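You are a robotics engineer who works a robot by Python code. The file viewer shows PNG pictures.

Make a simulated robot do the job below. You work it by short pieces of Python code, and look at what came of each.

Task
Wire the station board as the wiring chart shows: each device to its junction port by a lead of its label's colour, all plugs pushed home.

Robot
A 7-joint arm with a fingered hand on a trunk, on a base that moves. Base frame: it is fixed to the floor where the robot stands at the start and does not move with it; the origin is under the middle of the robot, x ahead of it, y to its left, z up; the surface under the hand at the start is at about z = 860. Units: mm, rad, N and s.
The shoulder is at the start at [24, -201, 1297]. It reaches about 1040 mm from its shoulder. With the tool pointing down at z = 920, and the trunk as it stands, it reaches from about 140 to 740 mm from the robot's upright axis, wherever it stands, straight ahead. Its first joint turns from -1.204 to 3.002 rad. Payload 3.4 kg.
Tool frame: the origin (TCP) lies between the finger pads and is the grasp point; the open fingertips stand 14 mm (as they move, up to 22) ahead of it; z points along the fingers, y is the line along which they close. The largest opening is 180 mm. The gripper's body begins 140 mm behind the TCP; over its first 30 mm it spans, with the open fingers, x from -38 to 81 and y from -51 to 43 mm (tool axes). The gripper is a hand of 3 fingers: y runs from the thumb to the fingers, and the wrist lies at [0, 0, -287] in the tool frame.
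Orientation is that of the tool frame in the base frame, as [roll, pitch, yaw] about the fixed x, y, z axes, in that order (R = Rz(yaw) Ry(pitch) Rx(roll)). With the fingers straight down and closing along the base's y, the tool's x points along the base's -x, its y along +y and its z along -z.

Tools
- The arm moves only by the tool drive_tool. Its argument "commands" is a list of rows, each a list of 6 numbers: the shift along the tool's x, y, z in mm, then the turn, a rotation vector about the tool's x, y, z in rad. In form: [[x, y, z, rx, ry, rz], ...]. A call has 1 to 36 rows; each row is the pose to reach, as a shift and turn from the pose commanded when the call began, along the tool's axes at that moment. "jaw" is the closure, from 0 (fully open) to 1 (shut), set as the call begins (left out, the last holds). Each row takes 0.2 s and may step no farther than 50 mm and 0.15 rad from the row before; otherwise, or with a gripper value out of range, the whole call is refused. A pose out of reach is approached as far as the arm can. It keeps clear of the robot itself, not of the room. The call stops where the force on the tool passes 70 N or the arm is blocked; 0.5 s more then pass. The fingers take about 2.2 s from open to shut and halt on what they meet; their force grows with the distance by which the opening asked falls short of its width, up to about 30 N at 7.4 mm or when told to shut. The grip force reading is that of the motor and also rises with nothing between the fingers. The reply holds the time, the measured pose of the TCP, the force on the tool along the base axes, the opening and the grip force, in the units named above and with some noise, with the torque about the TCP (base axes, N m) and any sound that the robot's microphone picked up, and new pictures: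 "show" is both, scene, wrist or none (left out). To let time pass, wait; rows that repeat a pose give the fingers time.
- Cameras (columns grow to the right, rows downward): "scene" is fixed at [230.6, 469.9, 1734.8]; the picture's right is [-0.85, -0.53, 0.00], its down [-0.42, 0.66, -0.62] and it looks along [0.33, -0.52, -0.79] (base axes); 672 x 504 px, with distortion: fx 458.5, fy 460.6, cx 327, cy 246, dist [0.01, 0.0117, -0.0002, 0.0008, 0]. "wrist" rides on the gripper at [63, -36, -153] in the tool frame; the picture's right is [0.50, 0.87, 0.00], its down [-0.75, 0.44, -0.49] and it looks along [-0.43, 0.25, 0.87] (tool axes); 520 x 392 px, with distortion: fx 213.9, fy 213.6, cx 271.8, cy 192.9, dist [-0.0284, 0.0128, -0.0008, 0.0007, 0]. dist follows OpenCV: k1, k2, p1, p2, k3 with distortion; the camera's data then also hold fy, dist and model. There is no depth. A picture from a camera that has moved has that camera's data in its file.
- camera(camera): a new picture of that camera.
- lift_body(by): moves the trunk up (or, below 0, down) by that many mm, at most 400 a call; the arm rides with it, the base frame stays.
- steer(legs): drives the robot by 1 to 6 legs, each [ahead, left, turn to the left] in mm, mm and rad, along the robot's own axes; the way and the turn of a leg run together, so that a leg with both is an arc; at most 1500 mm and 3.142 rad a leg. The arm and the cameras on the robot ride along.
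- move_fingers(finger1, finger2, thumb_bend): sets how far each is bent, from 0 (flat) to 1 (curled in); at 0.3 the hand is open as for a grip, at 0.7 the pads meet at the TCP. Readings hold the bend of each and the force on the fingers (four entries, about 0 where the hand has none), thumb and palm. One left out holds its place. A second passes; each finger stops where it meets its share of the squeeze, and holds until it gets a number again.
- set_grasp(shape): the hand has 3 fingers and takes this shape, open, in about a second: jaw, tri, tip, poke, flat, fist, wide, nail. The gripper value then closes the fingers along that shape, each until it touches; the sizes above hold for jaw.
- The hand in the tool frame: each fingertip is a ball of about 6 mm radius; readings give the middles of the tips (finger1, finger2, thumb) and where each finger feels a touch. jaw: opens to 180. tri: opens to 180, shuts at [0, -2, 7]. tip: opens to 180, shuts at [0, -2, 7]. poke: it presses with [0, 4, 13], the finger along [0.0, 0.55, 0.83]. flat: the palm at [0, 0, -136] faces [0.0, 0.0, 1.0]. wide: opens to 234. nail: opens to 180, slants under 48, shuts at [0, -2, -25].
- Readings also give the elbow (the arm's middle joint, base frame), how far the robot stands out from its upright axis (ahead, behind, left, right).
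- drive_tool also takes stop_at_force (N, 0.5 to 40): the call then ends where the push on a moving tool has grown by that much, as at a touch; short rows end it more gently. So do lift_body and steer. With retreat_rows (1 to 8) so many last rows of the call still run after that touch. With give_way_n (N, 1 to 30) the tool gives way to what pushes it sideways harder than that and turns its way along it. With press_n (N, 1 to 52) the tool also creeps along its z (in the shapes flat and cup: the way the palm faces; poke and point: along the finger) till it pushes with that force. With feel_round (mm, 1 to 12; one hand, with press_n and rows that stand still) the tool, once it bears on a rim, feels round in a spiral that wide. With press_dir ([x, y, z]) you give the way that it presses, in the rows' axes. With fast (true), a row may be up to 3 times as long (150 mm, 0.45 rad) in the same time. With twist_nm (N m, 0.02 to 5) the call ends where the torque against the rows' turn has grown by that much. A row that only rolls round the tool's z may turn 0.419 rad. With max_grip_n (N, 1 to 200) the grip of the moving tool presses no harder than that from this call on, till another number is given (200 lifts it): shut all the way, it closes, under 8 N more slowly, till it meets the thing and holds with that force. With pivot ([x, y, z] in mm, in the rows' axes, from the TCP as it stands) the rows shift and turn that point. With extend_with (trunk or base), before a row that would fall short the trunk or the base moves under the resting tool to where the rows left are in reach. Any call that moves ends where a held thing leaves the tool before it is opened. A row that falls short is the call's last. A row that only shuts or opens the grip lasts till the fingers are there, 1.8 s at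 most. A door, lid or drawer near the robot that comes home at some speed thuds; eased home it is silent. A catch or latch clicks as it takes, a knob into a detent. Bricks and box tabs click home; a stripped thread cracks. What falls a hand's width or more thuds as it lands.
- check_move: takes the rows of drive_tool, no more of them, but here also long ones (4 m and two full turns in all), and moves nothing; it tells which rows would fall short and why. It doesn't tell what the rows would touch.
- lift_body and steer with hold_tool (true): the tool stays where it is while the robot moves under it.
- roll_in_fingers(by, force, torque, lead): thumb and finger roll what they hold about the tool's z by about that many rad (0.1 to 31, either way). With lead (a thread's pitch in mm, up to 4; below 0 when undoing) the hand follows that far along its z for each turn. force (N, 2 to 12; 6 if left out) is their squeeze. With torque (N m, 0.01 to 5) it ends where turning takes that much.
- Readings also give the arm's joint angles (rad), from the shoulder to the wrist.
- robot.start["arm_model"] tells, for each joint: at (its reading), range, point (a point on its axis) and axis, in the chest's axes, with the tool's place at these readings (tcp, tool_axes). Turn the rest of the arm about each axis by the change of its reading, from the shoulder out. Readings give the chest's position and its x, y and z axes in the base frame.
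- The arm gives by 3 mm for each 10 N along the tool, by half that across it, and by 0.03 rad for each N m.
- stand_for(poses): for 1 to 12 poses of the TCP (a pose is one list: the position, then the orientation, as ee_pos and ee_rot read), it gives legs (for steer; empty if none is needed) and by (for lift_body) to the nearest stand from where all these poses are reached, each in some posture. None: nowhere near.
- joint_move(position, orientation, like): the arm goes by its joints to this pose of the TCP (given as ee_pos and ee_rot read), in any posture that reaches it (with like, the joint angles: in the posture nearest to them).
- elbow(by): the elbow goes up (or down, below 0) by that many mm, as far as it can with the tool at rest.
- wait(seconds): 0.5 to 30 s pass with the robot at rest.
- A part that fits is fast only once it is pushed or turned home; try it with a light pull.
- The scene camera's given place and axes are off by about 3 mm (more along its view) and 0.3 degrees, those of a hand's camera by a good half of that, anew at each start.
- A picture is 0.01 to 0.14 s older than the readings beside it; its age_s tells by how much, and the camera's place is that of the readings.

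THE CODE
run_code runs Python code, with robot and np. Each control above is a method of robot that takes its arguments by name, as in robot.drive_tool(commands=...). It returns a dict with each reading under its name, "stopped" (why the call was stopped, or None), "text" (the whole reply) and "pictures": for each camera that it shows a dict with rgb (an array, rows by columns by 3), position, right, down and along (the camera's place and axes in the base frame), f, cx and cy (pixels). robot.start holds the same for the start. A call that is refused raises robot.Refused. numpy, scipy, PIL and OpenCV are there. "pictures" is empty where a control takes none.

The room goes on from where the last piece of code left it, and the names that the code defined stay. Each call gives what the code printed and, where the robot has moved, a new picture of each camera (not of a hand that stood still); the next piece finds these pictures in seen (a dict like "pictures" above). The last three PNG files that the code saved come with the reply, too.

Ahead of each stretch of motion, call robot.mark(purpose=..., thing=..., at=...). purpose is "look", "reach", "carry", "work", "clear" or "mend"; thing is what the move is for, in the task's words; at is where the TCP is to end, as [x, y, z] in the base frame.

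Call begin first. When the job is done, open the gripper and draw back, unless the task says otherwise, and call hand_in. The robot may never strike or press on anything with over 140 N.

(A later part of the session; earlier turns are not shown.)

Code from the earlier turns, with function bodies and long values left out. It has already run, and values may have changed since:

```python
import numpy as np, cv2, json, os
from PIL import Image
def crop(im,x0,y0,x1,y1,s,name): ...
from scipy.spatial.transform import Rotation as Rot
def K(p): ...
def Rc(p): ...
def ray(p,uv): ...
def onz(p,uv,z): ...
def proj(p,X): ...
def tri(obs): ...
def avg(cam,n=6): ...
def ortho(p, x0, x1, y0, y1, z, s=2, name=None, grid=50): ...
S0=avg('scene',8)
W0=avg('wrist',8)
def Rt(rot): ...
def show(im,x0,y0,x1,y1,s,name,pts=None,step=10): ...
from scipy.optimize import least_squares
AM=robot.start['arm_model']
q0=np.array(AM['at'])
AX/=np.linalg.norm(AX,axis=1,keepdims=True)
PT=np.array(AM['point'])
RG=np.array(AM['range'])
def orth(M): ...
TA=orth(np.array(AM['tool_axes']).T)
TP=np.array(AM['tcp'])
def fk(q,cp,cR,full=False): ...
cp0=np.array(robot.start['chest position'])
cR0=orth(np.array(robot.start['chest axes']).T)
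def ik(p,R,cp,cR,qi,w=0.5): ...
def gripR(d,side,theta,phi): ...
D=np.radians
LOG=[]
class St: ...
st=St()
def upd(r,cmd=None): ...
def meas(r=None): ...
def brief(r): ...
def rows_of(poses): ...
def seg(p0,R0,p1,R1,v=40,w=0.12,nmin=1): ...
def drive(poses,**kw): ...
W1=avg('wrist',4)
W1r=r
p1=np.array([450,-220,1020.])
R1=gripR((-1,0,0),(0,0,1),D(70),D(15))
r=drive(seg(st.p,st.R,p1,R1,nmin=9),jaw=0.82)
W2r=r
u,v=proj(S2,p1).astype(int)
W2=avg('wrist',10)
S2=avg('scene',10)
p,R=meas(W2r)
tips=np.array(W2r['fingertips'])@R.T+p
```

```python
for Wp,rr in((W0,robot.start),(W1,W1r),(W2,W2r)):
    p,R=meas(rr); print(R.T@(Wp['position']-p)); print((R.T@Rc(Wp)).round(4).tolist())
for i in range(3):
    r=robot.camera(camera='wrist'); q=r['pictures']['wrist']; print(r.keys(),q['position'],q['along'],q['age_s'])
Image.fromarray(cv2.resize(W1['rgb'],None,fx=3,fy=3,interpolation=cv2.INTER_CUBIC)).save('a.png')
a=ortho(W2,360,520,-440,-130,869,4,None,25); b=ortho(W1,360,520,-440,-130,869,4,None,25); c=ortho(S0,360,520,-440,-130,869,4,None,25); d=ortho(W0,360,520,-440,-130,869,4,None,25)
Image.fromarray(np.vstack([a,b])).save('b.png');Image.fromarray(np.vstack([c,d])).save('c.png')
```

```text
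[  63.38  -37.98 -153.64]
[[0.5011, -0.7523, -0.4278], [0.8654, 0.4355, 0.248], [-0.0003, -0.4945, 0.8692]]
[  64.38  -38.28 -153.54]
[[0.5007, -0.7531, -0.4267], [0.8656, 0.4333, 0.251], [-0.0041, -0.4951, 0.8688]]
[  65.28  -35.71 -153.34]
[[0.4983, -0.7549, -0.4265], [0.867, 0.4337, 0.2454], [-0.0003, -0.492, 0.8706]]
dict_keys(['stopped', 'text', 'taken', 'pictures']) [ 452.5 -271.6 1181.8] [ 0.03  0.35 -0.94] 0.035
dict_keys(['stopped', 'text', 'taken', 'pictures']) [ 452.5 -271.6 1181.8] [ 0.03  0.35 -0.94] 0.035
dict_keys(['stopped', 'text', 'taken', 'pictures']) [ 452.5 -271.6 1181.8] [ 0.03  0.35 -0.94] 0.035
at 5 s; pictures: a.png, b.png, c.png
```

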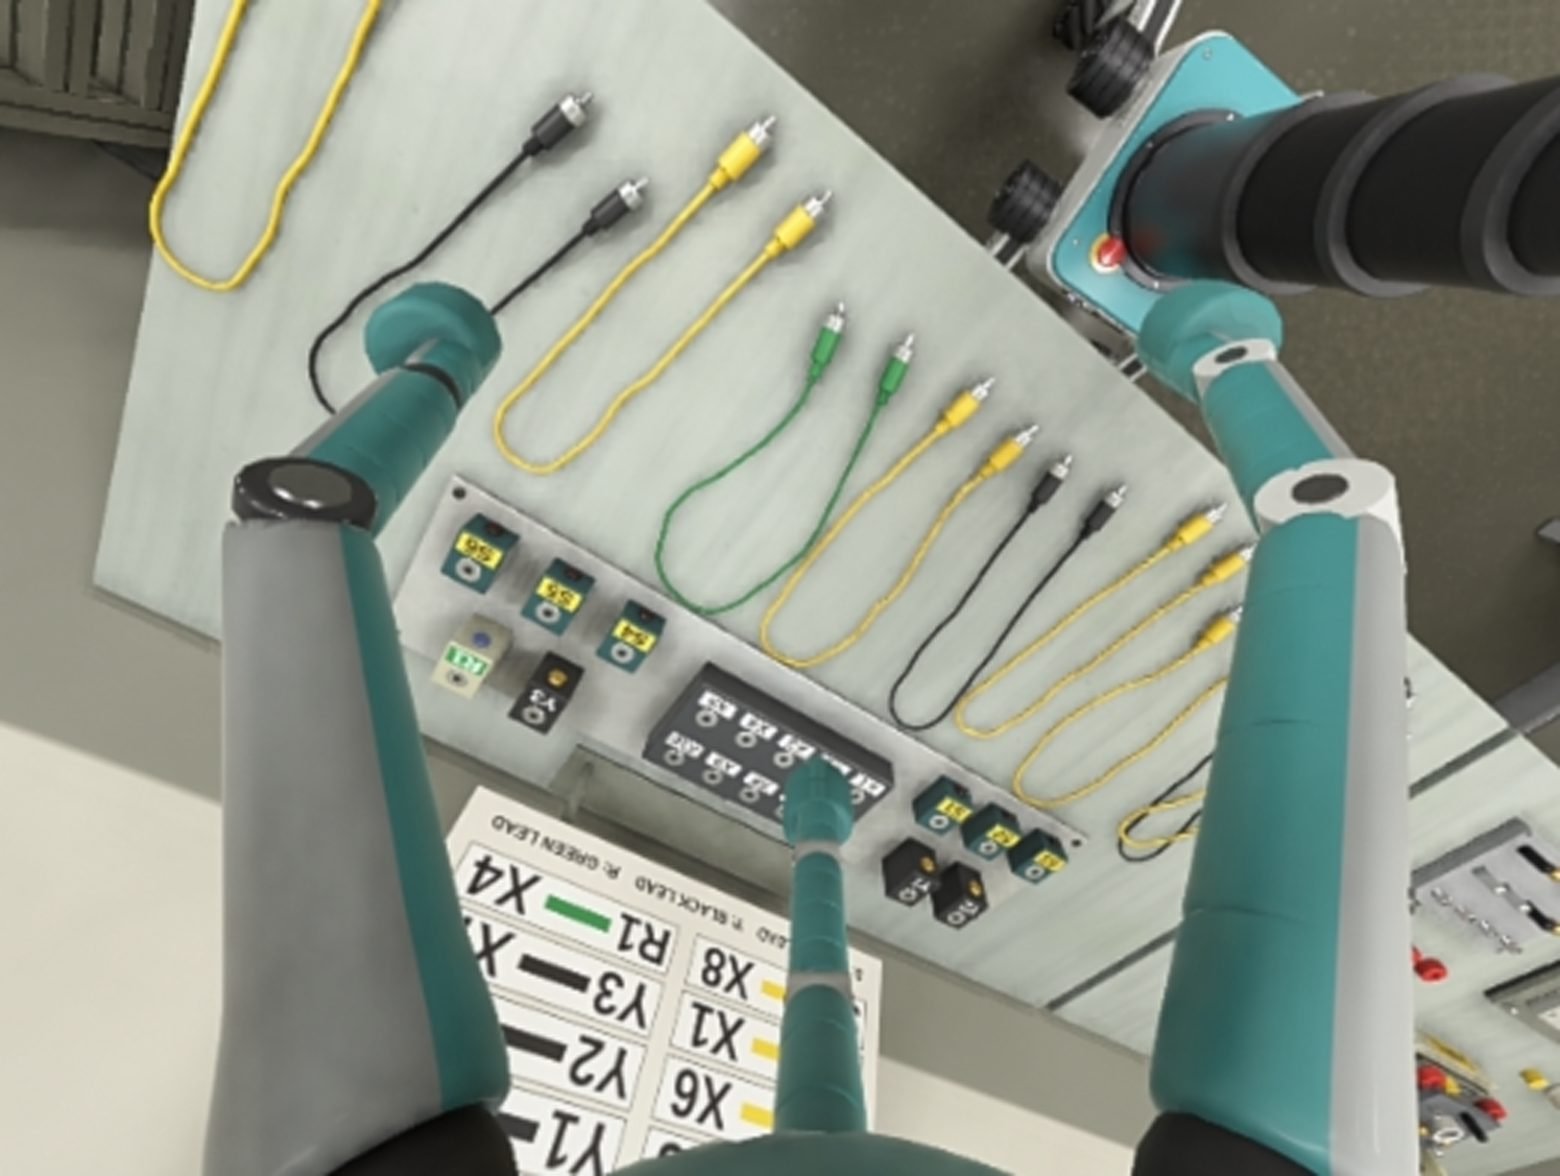

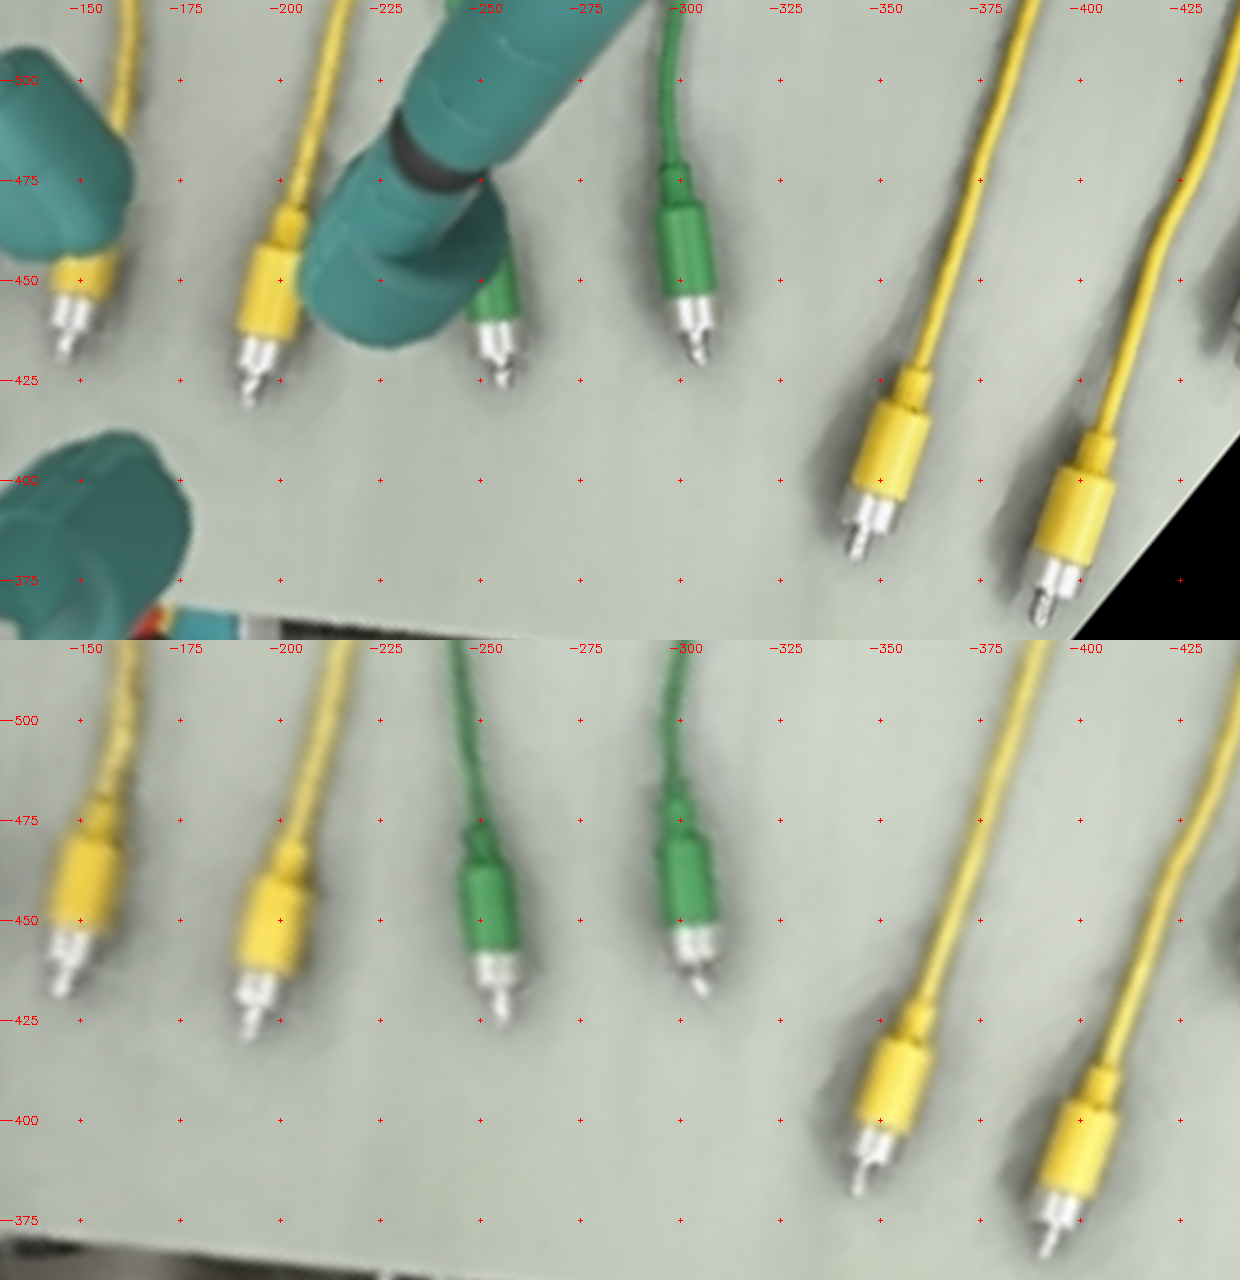

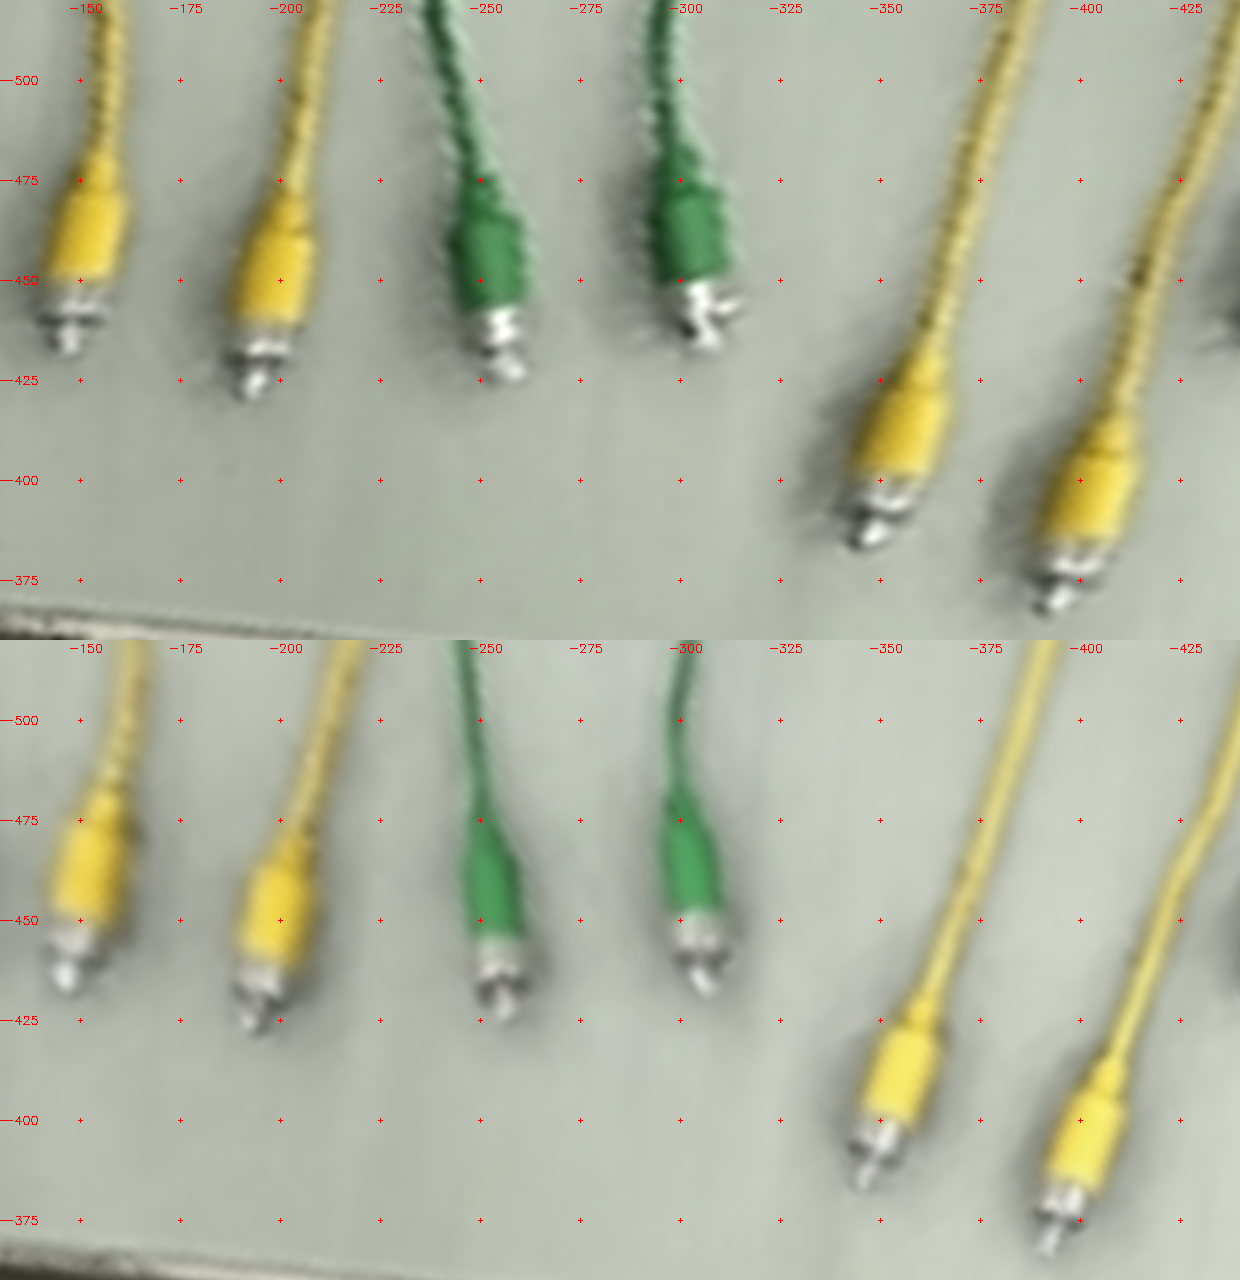

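```python
p,R=meas(W2r)
def onplane(cam,uv,pt,n):
    d=ray(cam,uv)[0];o=cam['position'];return o+d*((pt-o)@n)/(d@n)
def fin(az,cam,uv,off):
    er=np.array([np.cos(D(az)),np.sin(D(az)),0]);et=np.array([-er[1],er[0],0])
    n=R@et; s=np.sign((cam['position']-p)@n)
    X=R.T@(onplane(cam,uv,p+n*s*off,n)-p); return round(X@er,1),round(X[2],1)
print('f2 scene: MCP,PIP,DIP,tip',[fin(150,S2,uv,o) for uv,o in(((383.5,146),0),((378.4,179.7),8),((389.3,196.2),7),((402.6,201.3),0))])
print('f2 bulb outline',[fin(150,S2,uv,0) for uv in((405.3,201),(403,205.5),(399,207.5),(392,204.5),(390.7,201.5),(402,197.5))])
print('f1 wrist: PIP,DIP',[fin(30,W2,uv,o) for uv,o in(((388.7,171.5),8),((332.2,150.7),7))])
print('thumb wrist: PIP',[fin(-90,W2,uv,o) for uv,o in(((148,169.5),8),)])
p,R=meas(robot.start)
print('open f2 scene',[fin(150,S0,uv,o) for uv,o in(((440+495/6,375/6),0),((440+296/6-.4,568/6-.4),8),((440+204/6-.4,699/6-.4),7))])
print('open f1 wrist',[fin(30,W0,uv,o) for uv,o in(((1319/3-.3,488/3-.3),8),((1231/3-.3,355/3-.3),7))])
```

```text
f2 scene: MCP,PIP,DIP,tip [(np.float64(32.6), np.float64(-138.0)), (np.float64(60.6), np.float64(-73.1)), (np.float64(47.1), np.float64(-23.8)), (np.float64(20.7), np.float64(6.2))]
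f2 bulb outline [(np.float64(14.8), np.float64(8.0)), (np.float64(22.0), np.float64(17.4)), (np.float64(31.5), np.float64(18.7)), (np.float64(44.8), np.float64(4.5)), (np.float64(45.9), np.float64(-4.3)), (np.float64(20.1), np.float64(-3.9))]
f1 wrist: PIP,DIP [(np.float64(62.9), np.float64(-71.7)), (np.float64(50.1), np.float64(-22.6))]
thumb wrist: PIP [(np.float64(63.6), np.float64(-69.8))]
open f2 scene [(np.float64(34.6), np.float64(-139.7)), (np.float64(77.3), np.float64(-81.8)), (np.float64(92.7), np.float64(-33.5))]
open f1 wrist [(np.float64(75.7), np.float64(-79.3)), (np.float64(91.7), np.float64(-30.4))]
at 5 s; pictures: none, as the robot has not moved
```

```python
# plug model along its axis, s=0 at the nut's face (pin side positive)
PIN=(0,9,2.3);NUT=(-8,0,6.8);BODY=(-31.5,-8,7.0);REL=(-41,-31.5,4.0)
def basis(d):
    d=d/np.linalg.norm(d);a=np.cross(d,[0.3,0.5,0.81]);a/=np.linalg.norm(a);return d,a,np.cross(d,a)
ANG=np.linspace(0,2*np.pi,32,endpoint=False)
def hull(cam,N,d,part):
    d,a,b=basis(d);s0,s1,r=part
    c=r*(np.outer(np.cos(ANG),a)+np.outer(np.sin(ANG),b))
    uv=proj(cam,np.vstack([N+d*s0+c,N+d*s1+c]))
    return cv2.convexHull(uv.astype(np.float32))[:,0,:].astype(float)
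def sdf_poly(H,U,V):
    E=np.roll(H,-1,0)-H;L=np.linalg.norm(E,axis=1);k=L>1e-6;E=E[k]/L[k,None];H=H[k]
    n=np.c_[E[:,1],-E[:,0]]
    if ((H.mean(0)-H[0])@n[0])>0:n=-n
    return ((U[...,None]-H[:,0])*n[:,0]+(V[...,None]-H[:,1])*n[:,1]).max(-1)
def soft(sd,w=0.45): return 1/(1+np.exp(np.clip(sd/w,-30,30)))
def overlay(cam,N,d,name=None,half=45,s=10,extra=None,ctr=None):
    c=proj(cam,N-d*14) if ctr is None else ctr
    H,W=cam['rgb'].shape[:2]
    x0=int(np.clip(c[0]-half,0,W-2*half));y0=int(np.clip(c[1]-half,0,H-2*half))
    im=show(cam['rgb'],x0,y0,x0+2*half,y0+2*half,s,None,extra)
    for part in(PIN,NUT,BODY,REL):
        h=(hull(cam,N,d,part)-[x0,y0]+.5)*s-.5
        cv2.polylines(im,[np.round(h*16).astype(np.int32)],True,(255,0,0),1,cv2.LINE_AA,4)
    if name: Image.fromarray(im).save(name)
    return im
TZ=862.0
def pick_pose(N,d,sgrip=-21.0,theta=D(50),rho=D(6),tz=None,tips=((6,3.2,7),(-6,3.2,7)),gap=3.5):
    """pose of the TCP with the lower finger on the table; the plug lies 'gap' mm off the two fingers"""
    tz=TZ if tz is None else tz
    d=np.array([d[0],d[1],0.]);d/=np.linalg.norm(d);up=np.array([0,0,1.]);lat=np.cross(d,up)  # lat: toward the fingers
    tips=np.array(tips,float)
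    def build(x):
        side=np.cos(rho)*up-np.sin(rho)*lat
        R=Rot.from_rotvec(up*x[0]).as_matrix()@gripR(d,side,theta,0)
        T=tips@R.T;m=T.mean(0)
        p=np.array([N[0],N[1],0])+d*(sgrip-m@d)+lat*x[1]+up*(tz+6-T[1,2])
        return p,R,T+p
    def f(x):
        p,R,T=build(x);v=T-np.array([N[0],N[1],tz+7]);v-=np.outer(v@d,d);return np.linalg.norm(v,axis=1)-13
    x=least_squares(f,[0,9]).x;p,R,T=build(x)
    st.dt=R.T@d;st.Nt=R.T@(np.array([N[0],N[1],tz+7])-p)
    return p+lat*gap,R
N=np.array([438.,-303.5,869]);d=np.array([-0.993,-0.12,0])
pp,Rp=pick_pose(N,d);print(pp,st.dt,st.Nt, Rp@np.array([0,-30,7])+pp, Rp@np.array([-6,3.2,7])+pp, Rp@np.array([6,3.2,7])+pp)
pre=pp+[0,0,45]
ps=seg(st.p,st.R,pre,Rp,nmin=5)
print(robot.check_move(commands=rows_of(ps+seg(pre,Rp,pp,Rp)))['text'])
overlay(W2,N,d,'a.png',half=30,s=12)
```

```text
[ 462.21 -288.15  876.83] [0.75 0.11 0.65] [15.84 -6.74 22.65] [ 464.49 -317.69  868.37] [ 461.37 -284.1   868.  ] [ 452.6  -286.97  875.67]
every row is in reach
fingertips at the last pose, as now bent (base frame): [[441.0, -281.0, 887.0], [469.0, -272.0, 862.0], [463.0, -309.0, 871.0]]
at 5 s; pictures: scene, wrist, a.png
```

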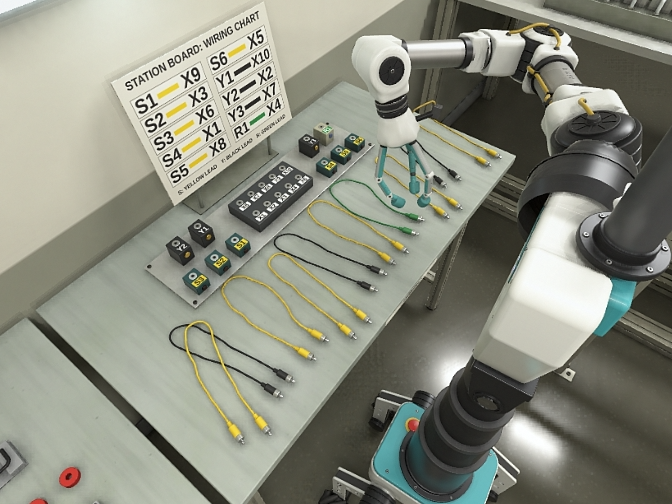

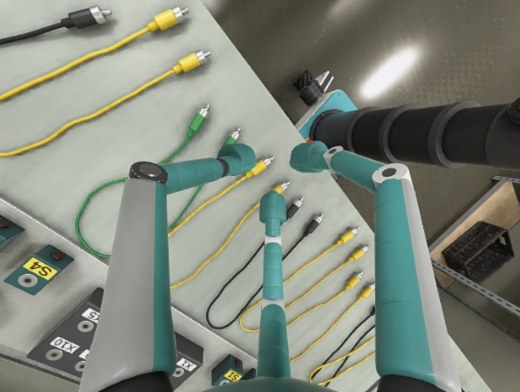

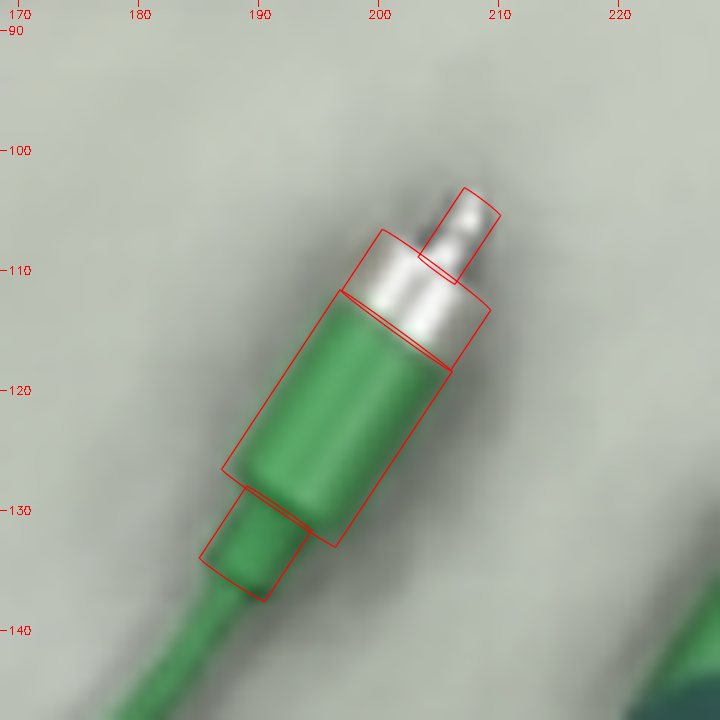

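```python
def keep(r):
    st.r=r; LOG.append({k:v for k,v in r.items() if k!='pictures'}); return r
robot.mark(purpose='reach',thing='green lead, first plug',at=[float(v) for v in pp])
r=keep(robot.move_fingers(finger1=0.70,finger2=0.70,thumb_bend=0.595)); brief(r)
pre=pp+[0,0,30]
r=drive(seg(st.p,st.R,pre,Rp,nmin=5),show='wrist'); brief(r)
p,R=meas(); print('err',p-pre,Rot.from_matrix(R@Rp.T).as_rotvec())
Wc=r['pictures']['wrist']; print('cam in tool',R.T@(Wc['position']-p))
W3=avg('wrist',4); W3r=r; print('cam in tool',R.T@(W3['position']-p))
tips=np.array(r['fingertips'])@R.T+p
overlay(W3,N,d,'a.png',half=55,s=9,extra=proj(W3,tips))
```

```text
t 5.9 stop None pos [450.5, -219.9, 1019.5] rot [3.046, -0.335, -2.859] F [0.3, -0.5, -0.3] M [0.02, 0.02, -0.04] open 20.4 gf 0.1 
   ff [0.1, 0.1, 0.1, 0.0, 0.0, 0.1] tips [[5.8, 5.1, 7.6], [-5.6, 2.5, 6.4], [0.0, -31.4, 6.9]] bend [0.7, 0.7, 0.59] q [1.148, 1.189, -1.112, 2.077, -1.415, 1.916, 2.215]
   extra {'mean force': [0.01, -0.07, 0.13]}
t 7.5 stop None pos [462.7, -287.1, 907.9] rot [3.006, -0.692, -2.825] F [0.9, 0.1, -0.4] M [0.01, -0.01, 0.0] open 20.4 gf 0.1 
   ff [0.1, 0.0, 0.0, 0.0, 0.1, 0.0] tips [[5.8, 5.1, 7.6], [-5.6, 2.5, 6.4], [0.0, -31.4, 6.9]] bend [0.7, 0.7, 0.59] q [1.201, 1.077, -1.538, 1.621, -1.463, 1.911, 1.885]
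   extra {"joints allow a turn about the tool's z of": [1.047, -4.887]}
err [0.49 1.05 1.07] [-0. -0.  0.]
cam in tool [  65.12  -35.44 -152.62]
cam in tool [  65.12  -35.44 -152.62]
at 8 s; pictures: scene, wrist, a.png
```

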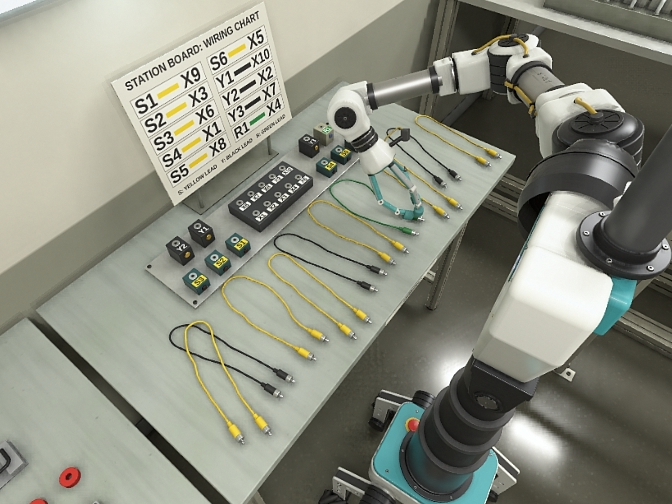

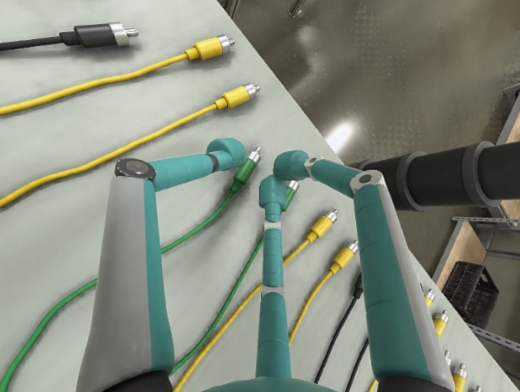

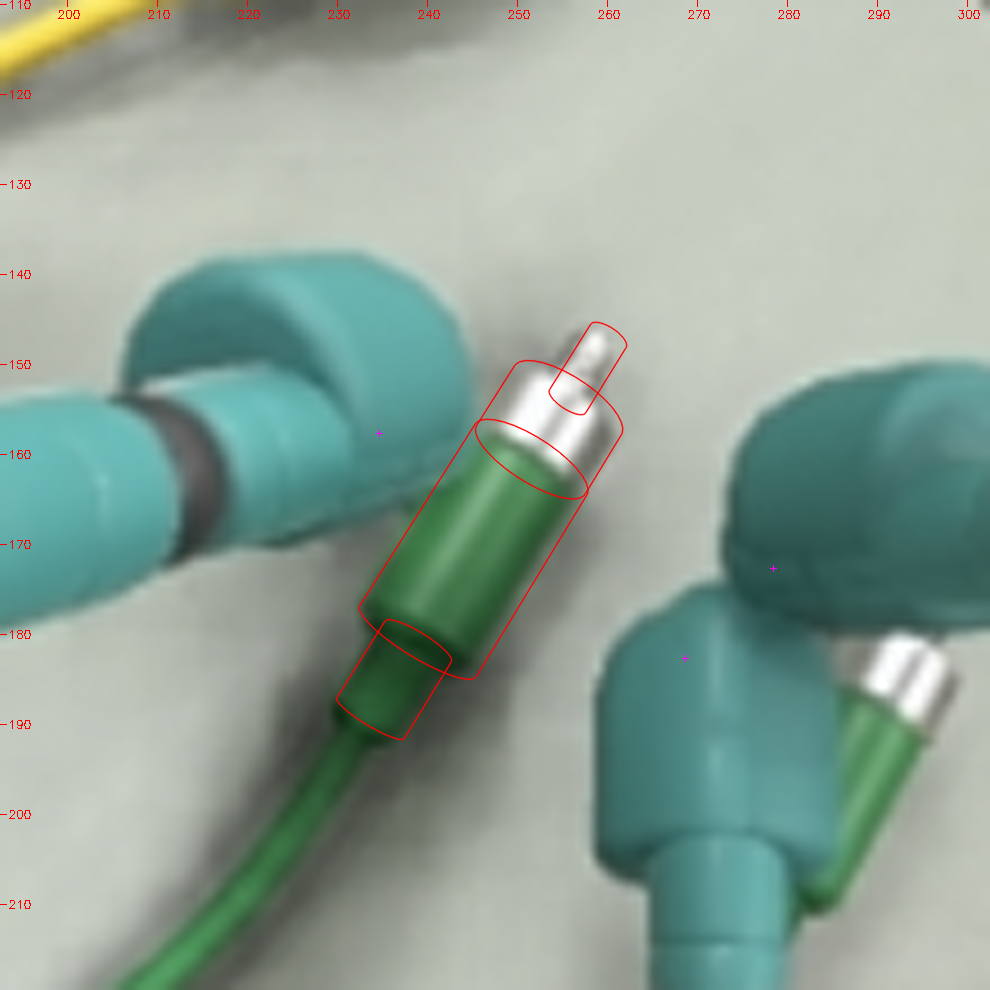

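```python
Rm=orth(np.array([[0.5,0.866,0],[-0.7528,0.4346,-0.4944],[-0.4282,0.2472,0.8692]]).T);tm=np.array([63.,-36.3,-153.2])
def ctool(cam):
    R=Rc(cam)@Rm.T;return np.array(cam['position'])-R@tm,R
def toolcam(cam):
    c=dict(cam);c['position']=tm;c['right'],c['down'],c['along']=Rm.T;return c
def colprob(rgb,col):
    f=rgb.astype(float);r,g,b=f[...,0],f[...,1],f[...,2];s=f.sum(-1)+1e-6
    teal=((b-r)/(s/3+10)>0.22)&((g-b)/(s/3+10)<0.2)
    if col=='y': P=((r+g)/2-b)/(s/3+5);P=(P-0.12)/0.65
    elif col=='g': P=(g-(r+b)/2)/(s/3+5);P=(P-0.07)/0.47
    else: P=(125-s/3)/60
    w=1-cv2.dilate(teal.astype(np.uint8),np.ones((3,3),np.uint8)).astype(float)
    return np.clip(P,0,1),w
def plug_res(cam,P,w,box,N,d,col):
    x0,y0,x1,y1=box;V,U=np.mgrid[y0:y1,x0:x1].astype(float)
    sb_=sdf_poly(hull(cam,N,d,BODY),U,V);sr=sdf_poly(hull(cam,N,d,REL),U,V)
    m=soft(np.minimum(sb_,sr))
    if (cam['position']-(N+d*BODY[1]))@d>0: m=m*(1-soft(sdf_poly(hull(cam,N,d,NUT),U,V)))
    return (m-P[y0:y1,x0:x1])*w
def fit_plug(cam,N,d,col,mk,x0,prior=None,it=2,band=3.0):
    P,w0=colprob(cam['rgb'],col);H,W=P.shape;x=np.array(x0,float)
    for k in range(it):
        n,e=mk(x);h=np.vstack([hull(cam,n,e,BODY),hull(cam,n,e,REL)])
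        box=[int(max(0,h[:,0].min()-7)),int(max(0,h[:,1].min()-7)),int(min(W,h[:,0].max()+8)),int(min(H,h[:,1].max()+8))]
        V,U=np.mgrid[box[1]:box[3],box[0]:box[2]].astype(float)
        sd=np.minimum(sdf_poly(hull(cam,n,e,BODY),U,V),sdf_poly(hull(cam,n,e,REL),U,V))
        cab=sdf_poly(hull(cam,n,e,(-55,-40,3.2)),U,V)
        w=w0[box[1]:box[3],box[0]:box[2]]*(sd<(band+2 if k==0 else band))*(cab>0)
        f=lambda x:np.r_[plug_res(cam,P,w,box,*mk(x),col).ravel(),(prior(x) if prior else [])]
        s=least_squares(f,x,loss='soft_l1',f_scale=0.3,diff_step=None,x_scale=1.0);x=s.x
    return mk(x),x,np.sqrt(np.sum(s.fun**2)/max(1,w.sum()))
def fit_flat(cam,N,d,col,z=None):
    z=N[2] if z is None else z;a0=np.arctan2(d[1],d[0]);C=N-d*20
    def mk(x):
        e=np.array([np.cos(a0+x[2]/20),np.sin(a0+x[2]/20),0]);return np.array([C[0]+x[0],C[1]+x[1],z])+e*20,e
    (n,e),x,c=fit_plug(cam,N,d,col,mk,[0,0,0],it=3)
    return n,e,c
for nm,c in(('W0',W0),('W1',W1),('W2',W2),('W3',W3),('S0',S0)):
    for z in(866,869): print(nm,z,fit_flat(c,N,d,'g',z))
N3,d3,_=fit_flat(W3,N,d,'g',869)
pt,Rtl=ctool(W3);print(pt-st.p,Rot.from_matrix(Rtl@st.R.T).as_rotvec()*1000)
tips=np.array([[6,3.5,7],[-6,3.5,7],[0,-31,7]])@Rtl.T+pt
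im=overlay(W3,N3,d3,None,half=55,s=9,extra=proj(W3,tips))
c=proj(W3,N3-d3*14);x0,y0=int(c[0]-55),int(c[1]-55)
for t in tips:
    u=(proj(W3,t)-[x0,y0]+.5)*9-.5;rr=6*214/((t-W3['position'])@W3['along'])*9
    cv2.circle(im,tuple(int(v) for v in u),int(rr),(255,0,255),1)
Image.fromarray(im).save('a.png')
```

```text
W0 866 (array([ 438. , -303.5,  866. ]), array([-0.99, -0.12,  0.  ]), np.float64(0.23437201083455794))
W0 869 (array([ 438. , -303.5,  869. ]), array([-0.99, -0.12,  0.  ]), np.float64(0.22645178170921462))
W1 866 (array([ 438. , -303.5,  866. ]), array([-0.99, -0.12,  0.  ]), np.float64(0.15718095411241578))
W1 869 (array([ 438. , -303.5,  869. ]), array([-0.99, -0.12,  0.  ]), np.float64(0.14999912591963482))
W2 866 (array([ 438. , -303.5,  866. ]), array([-0.99, -0.12,  0.  ]), np.float64(0.1013166543736702))
W2 869 (array([ 438. , -303.5,  869. ]), array([-0.99, -0.12,  0.  ]), np.float64(0.10983054515894368))
W3 866 (array([ 438. , -303.5,  866. ]), array([-0.99, -0.12,  0.  ]), np.float64(0.1749152041097261))
W3 869 (array([ 438. , -303.5,  869. ]), array([-0.99, -0.12,  0.  ]), np.float64(0.2453836348925536))
S0 866 (array([ 438. , -303.5,  866. ]), array([-0.99, -0.12,  0.  ]), np.float64(0.2530964457998278))
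S0 869 (array([ 438. , -303.5,  869. ]), array([-0.99, -0.12,  0.  ]), np.float64(0.15468971368657375))
[-1.95  1.13  2.14] [-1.13  0.24  0.78]
at 8 s; pictures: a.png
```

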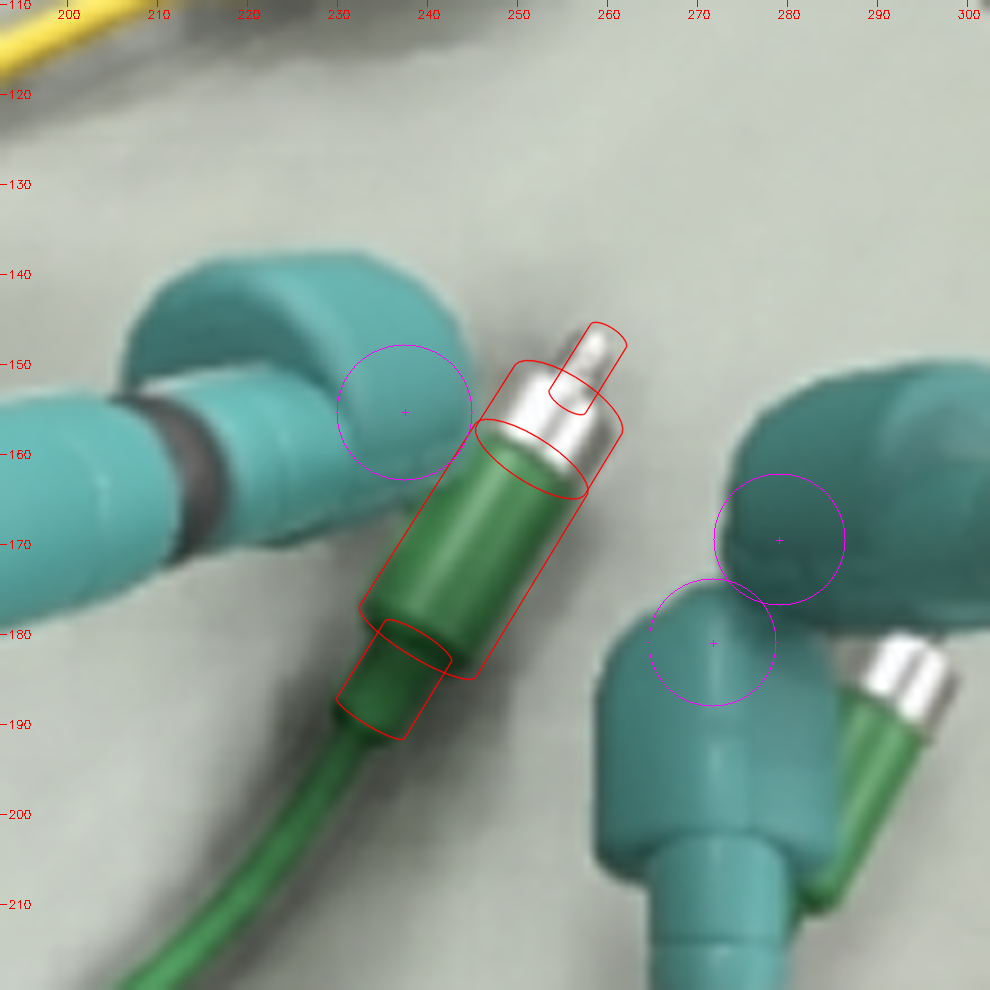

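```python
def hull(cam,N,d,part):
    d,a,b=basis(d);s0,s1,r=part
    c=r*(np.outer(np.cos(ANG),a)+np.outer(np.sin(ANG),b))
    uv=proj(cam,np.vstack([N+d*s0+c,N+d*s1+c]))
    return uv[cv2.convexHull(uv.astype(np.float32),returnPoints=False)[:,0]]
for nm,c in(('W0',W0),('W1',W1),('W2',W2),('W3',W3),('S0',S0)):
    for z in(866,869): 
        n,e,cc=fit_flat(c,N,d,'g',z);print(nm,z,n,np.degrees(np.arctan2(-e[1],-e[0])).round(1),round(cc,3))
for Ny,dy in(((388,-346,869),(-.97,.22,0)),((428,-193,869),(-.985,.17,0))):
  for nm,c in(('W0',W0),('W1',W1),('W2',W2),('W3',W3),('S0',S0)):
    for z in(866,869): 
        n,e,cc=fit_flat(c,np.array(Ny,float),np.array(dy),'y',z);print(nm,z,n,np.degrees(np.arctan2(-e[1],-e[0])).round(1),round(cc,3))
N3,d3,_=fit_flat(W3,N,d,'g',869)
n,e,cc=fit_flat(W3,np.array((388,-346,869.)),np.array((-.97,.22,0)),'y')
Image.fromarray(np.hstack([overlay(W3,N3,d3,None,half=30,s=12),overlay(W3,n,e,None,half=30,s=12)])).save('a.png')
```

```text
W0 866 [ 443.24 -304.91  866.  ] 8.0 0.073
W0 869 [ 441.91 -305.46  869.  ] 7.9 0.077
W1 866 [ 440.84 -303.73  866.  ] 7.5 0.068
W1 869 [ 440.47 -303.97  869.  ] 7.3 0.072
W2 866 [ 438.8  -303.95  866.  ] 7.9 0.08
W2 869 [ 438.86 -303.6   869.  ] 7.8 0.086
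W3 866 [ 438.98 -304.28  866.  ] 8.6 0.156
W3 869 [ 440.1  -304.77  869.  ] 8.8 0.17
S0 866 [ 442.01 -307.08  866.  ] 8.7 0.078
S0 869 [ 441.22 -304.39  869.  ] 8.7 0.079
W0 866 [ 394.18 -348.56  866.  ] -19.2 0.099
W0 869 [ 393.06 -348.9   869.  ] -19.0 0.101
W1 866 [ 391.35 -346.66  866.  ] -19.5 0.117
W1 869 [ 391.25 -346.63  869.  ] -19.5 0.116
W2 866 [ 389.61 -346.93  866.  ] -18.7 0.146
W2 869 [ 390.08 -346.23  869.  ] -18.5 0.148
W3 866 [ 389.61 -346.98  866.  ] -18.8 0.146
W3 869 [ 391.48 -346.65  869.  ] -18.7 0.156
S0 866 [ 392.84 -350.85  866.  ] -17.5 0.071
S0 869 [ 392.22 -347.97  869.  ] -17.6 0.071
W0 866 [ 432.96 -194.38  866.  ] -12.3 0.069
W0 869 [ 431.61 -195.69  869.  ] -12.3 0.069
W1 866 [ 430.11 -193.59  866.  ] -12.7 0.088
W1 869 [ 429.78 -194.63  869.  ] -12.5 0.087
W2 866 [ 429.02 -193.67  866.  ] -12.6 0.111
W2 869 [ 429.14 -194.45  869.  ] -12.5 0.112
W3 866 [ 429.06 -192.83  866.  ] -13.3 0.102
W3 869 [ 430.31 -194.81  869.  ] -13.4 0.109
S0 866 [ 431.63 -196.18  866.  ] -10.7 0.078
S0 869 [ 430.86 -193.85  869.  ] -10.7 0.077
at 8 s; pictures: a.png
```

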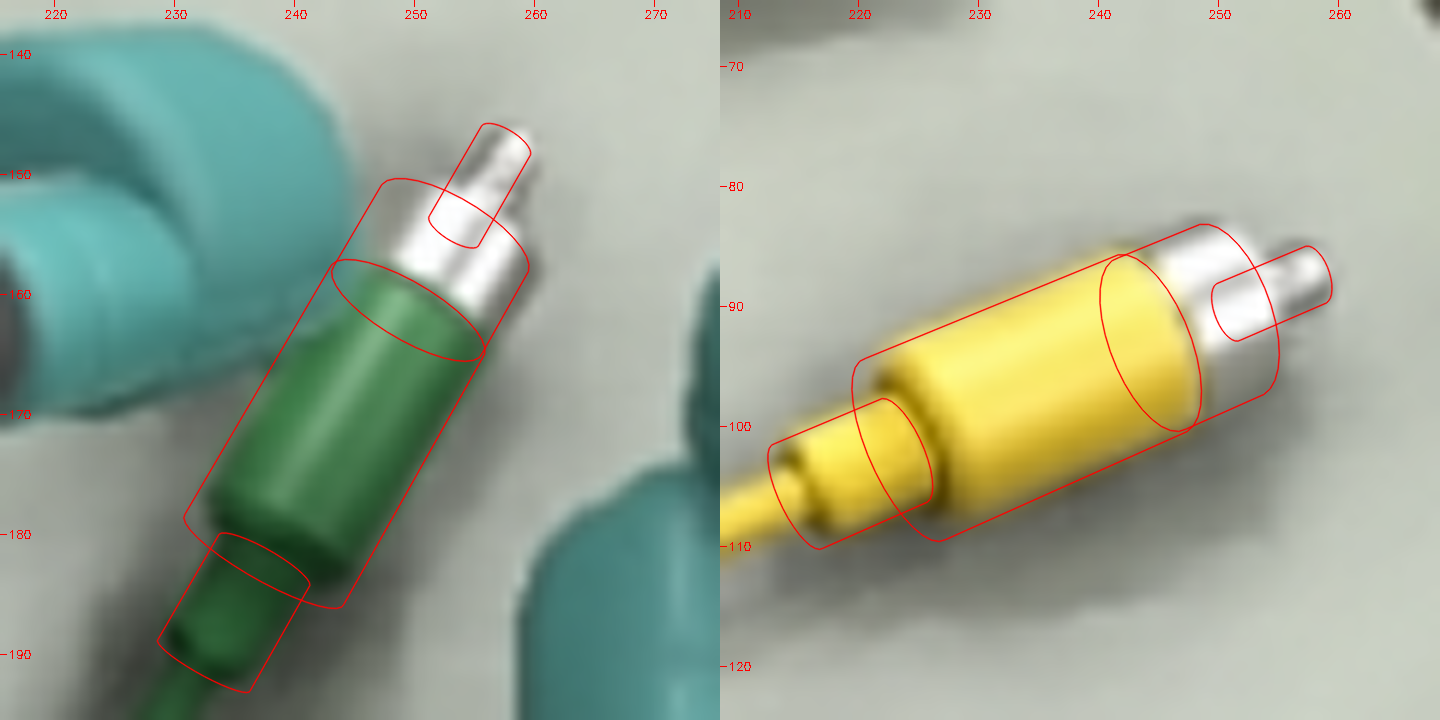

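```python
BODY=(-30,-8,6.9);REL=(-40,-30,4.0);PIN=(0,9,2.3)
def colprob(rgb,col):
    f=rgb.astype(float);r,g,b=f[...,0],f[...,1],f[...,2];s=f.sum(-1)+1e-6
    teal=((b-r)/(s/3+10)>0.22)&((g-b)/(s/3+10)<0.2)
    if col=='y': P=((r+g)/2-b)/(s/3+5);P=(P-0.12)/0.65
    elif col=='g': P=(g-(r+b)/2)/(s/3+5);P=(P-0.09)/0.5
    else: P=(125-s/3)/60
    teal=cv2.morphologyEx(teal.astype(np.uint8),cv2.MORPH_OPEN,np.ones((3,3),np.uint8))
    w=1-cv2.dilate(teal,np.ones((5,5),np.uint8)).astype(float)
    return np.clip(P,0,1),w
TZ=860.
N3,d3,c=fit_flat(W3,N,d,'g',867);print(N3,d3,c)
pp,Rp=pick_pose(N3,d3,sgrip=-20)
def sync(cam):
    pt,Rtl=ctool(cam);st.off=pt-st.p;st.Roff=Rtl@st.R.T;return st.off
def cmd(p,R): return p-st.off,st.Roff.T@R
print(sync(W3))
pc,Rc_=cmd(pp,Rp)
up=np.array([0,0,1.])
r=drive(seg(st.p,st.R,pc+up*13,Rc_,v=10)+[(pc+up*h,Rc_) for h in np.arange(11.5,-3.1,-1.25)],stop_at_force=2.5,show='wrist');brief(r)
Wc=r['pictures']['wrist'];print('tool by camera - target',ctool(Wc)[0]-pp,'reading - cmd',meas()[0]-pc)
overlay(Wc,N3,d3,'a.png',half=55,s=9)
```

```text
[ 439.68 -304.49  867.  ] [-0.99 -0.15  0.  ] 0.17337151150825536
[-1.95  1.13  2.14]
t 11.1 stop stopped in row 14: the force on the tool changed by as much as was asked; the commanded pose now lies on the row's line, as far along as the tool got pos [464.1, -288.3, 876.7] rot [3.003, -0.695, -2.791] F [0.4, -0.2, 0.6] M [-0.02, 0.01, 0.02] open 20.6 gf 1.2 
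   ff [0.0, 0.0, 0.0, 0.1, 1.2, 0.0] tips [[5.8, 5.1, 7.6], [-5.6, 2.5, 6.4], [0.0, -31.4, 6.9]] bend [0.7, 0.7, 0.59] q [1.164, 1.04, -1.553, 1.571, -1.508, 1.874, 1.834]
   extra {'touch': [None, None, [-4.0, -33.0, 15.0]], "joints allow a turn about the tool's z of": [1.047, -4.712], 'stopped in row 14': "the force on the tool changed by as much as was asked; the commanded pose now lies on the row's line, as far along as the tool got"}
tool by camera - target [ 0.37 -2.24  1.14] reading - cmd [-0.2   1.3   4.01]
at 11 s; pictures: scene, wrist, a.png
```

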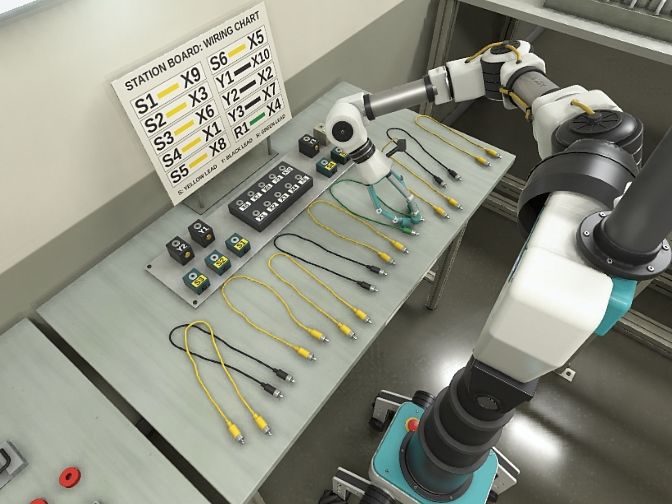

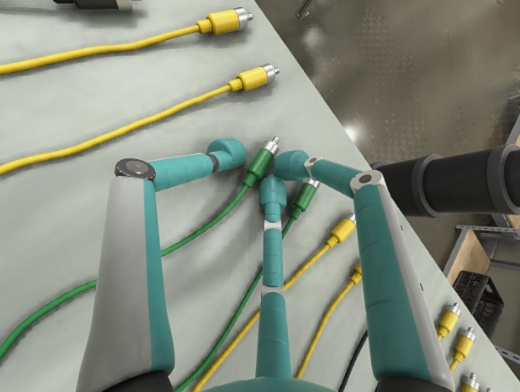

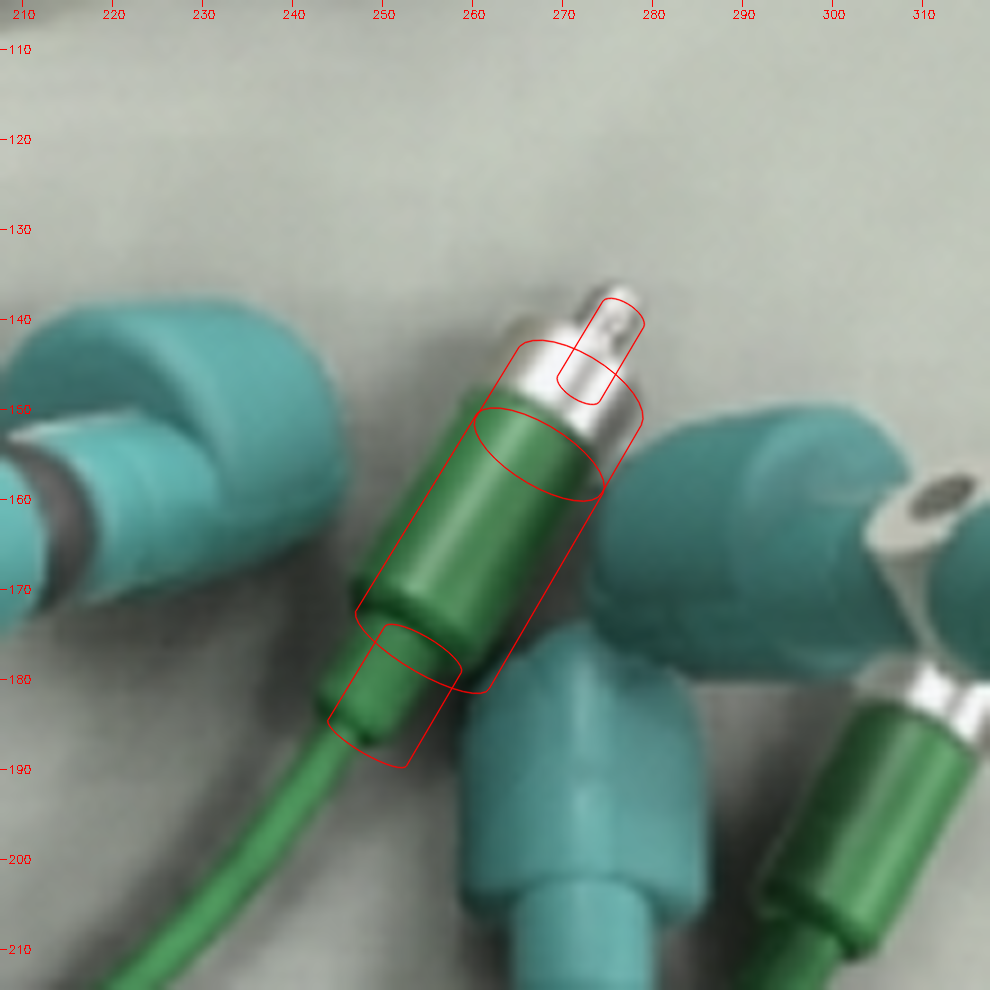

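```python
W4=avg('wrist',4);W4r=st.r
def eecam(cam,r,t=None):
    p,R=meas(r);c=dict(cam);c['position']=p+R@(tm if t is None else t);c['right'],c['down'],c['along']=(R@Rm).T;return c
views=[('W0',W0,robot.start),('W1',W1,W1r),('W2',W2,W2r),('W3',W3,W3r),('W4',W4,W4r)]
for Ny,dy in(((391,-346.5,867),(-.95,.32,0)),((374,-392,867),(-.96,.26,0))):
  for nm,c,r in views:
    a=fit_flat(c,np.array(Ny,float),np.array(dy),'y');b=fit_flat(eecam(c,r),np.array(Ny,float),np.array(dy),'y')
    p,R=meas(r)
    print(nm,'given',a[0],'from ee',b[0],round(b[2],2),'cam in tool',R.T@(c['position']-p),Rot.from_matrix(Rc(c)@(R@Rm).T).as_rotvec()*1000)
for nm,c,r in views:
    a=fit_flat(c,N3,d3,'g');b=fit_flat(eecam(c,r),N3,d3,'g');print(nm,'given',a[0],'from ee',b[0],b[1])
```

```text
W0 given [ 393.83 -348.82  867.  ] from ee [ 394.14 -347.48  867.  ] 0.09 cam in tool [  63.38  -37.98 -153.64] [0.25 0.09 1.29]
W1 given [ 391.31 -346.63  867.  ] from ee [ 393.31 -346.41  867.  ] 0.12 cam in tool [  64.38  -38.28 -153.54] [3.95 1.41 0.83]
W2 given [ 390.14 -346.82  867.  ] from ee [ 393.21 -345.81  867.  ] 0.15 cam in tool [  65.28  -35.71 -153.34] [-2.35  2.14 -1.24]
W3 given [ 390.49 -346.91  867.  ] from ee [ 393.69 -346.74  867.  ] 0.13 cam in tool [  65.12  -35.44 -152.62] [-1.06  1.89  0.7 ]
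W4 given [ 390.44 -348.61  867.  ] from ee [ 391.57 -346.16  867.  ] 0.13 cam in tool [  63.56  -38.01 -151.88] [-2.98  3.5   0.66]
W0 given [ 377.95 -394.64  867.  ] from ee [ 378.21 -393.2   867.  ] 0.1 cam in tool [  63.38  -37.98 -153.64] [0.25 0.09 1.29]
W1 given [ 375.43 -392.9   867.  ] from ee [ 377.4  -392.64  867.  ] 0.14 cam in tool [  64.38  -38.28 -153.54] [3.95 1.41 0.83]
W2 given [ 374.01 -393.05  867.  ] from ee [ 377.25 -391.82  867.  ] 0.16 cam in tool [  65.28  -35.71 -153.34] [-2.35  2.14 -1.24]
W3 given [ 374.33 -393.05  867.  ] from ee [ 377.67 -392.58  867.  ] 0.14 cam in tool [  65.12  -35.44 -152.62] [-1.06  1.89  0.7 ]
W4 given [ 374.34 -394.6   867.  ] from ee [ 375.56 -392.14  867.  ] 0.13 cam in tool [  63.56  -38.01 -151.88] [-2.98  3.5   0.66]
W0 given [ 443.3  -305.04  867.  ] from ee [ 443.62 -303.81  867.  ] [-0.99 -0.14  0.  ]
W1 given [ 440.82 -303.74  867.  ] from ee [ 442.81 -303.62  867.  ] [-0.99 -0.13  0.  ]
W2 given [ 439.37 -303.67  867.  ] from ee [ 442.22 -302.82  867.  ] [-0.99 -0.13  0.  ]
W3 given [ 439.68 -304.49  867.  ] from ee [ 442.57 -304.72  867.  ] [-0.99 -0.16  0.  ]
W4 given [ 439.62 -305.55  867.  ] from ee [ 440.71 -303.03  867.  ] [-0.99 -0.12  0.  ]
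at 11 s; pictures: none, as the robot has not moved
```

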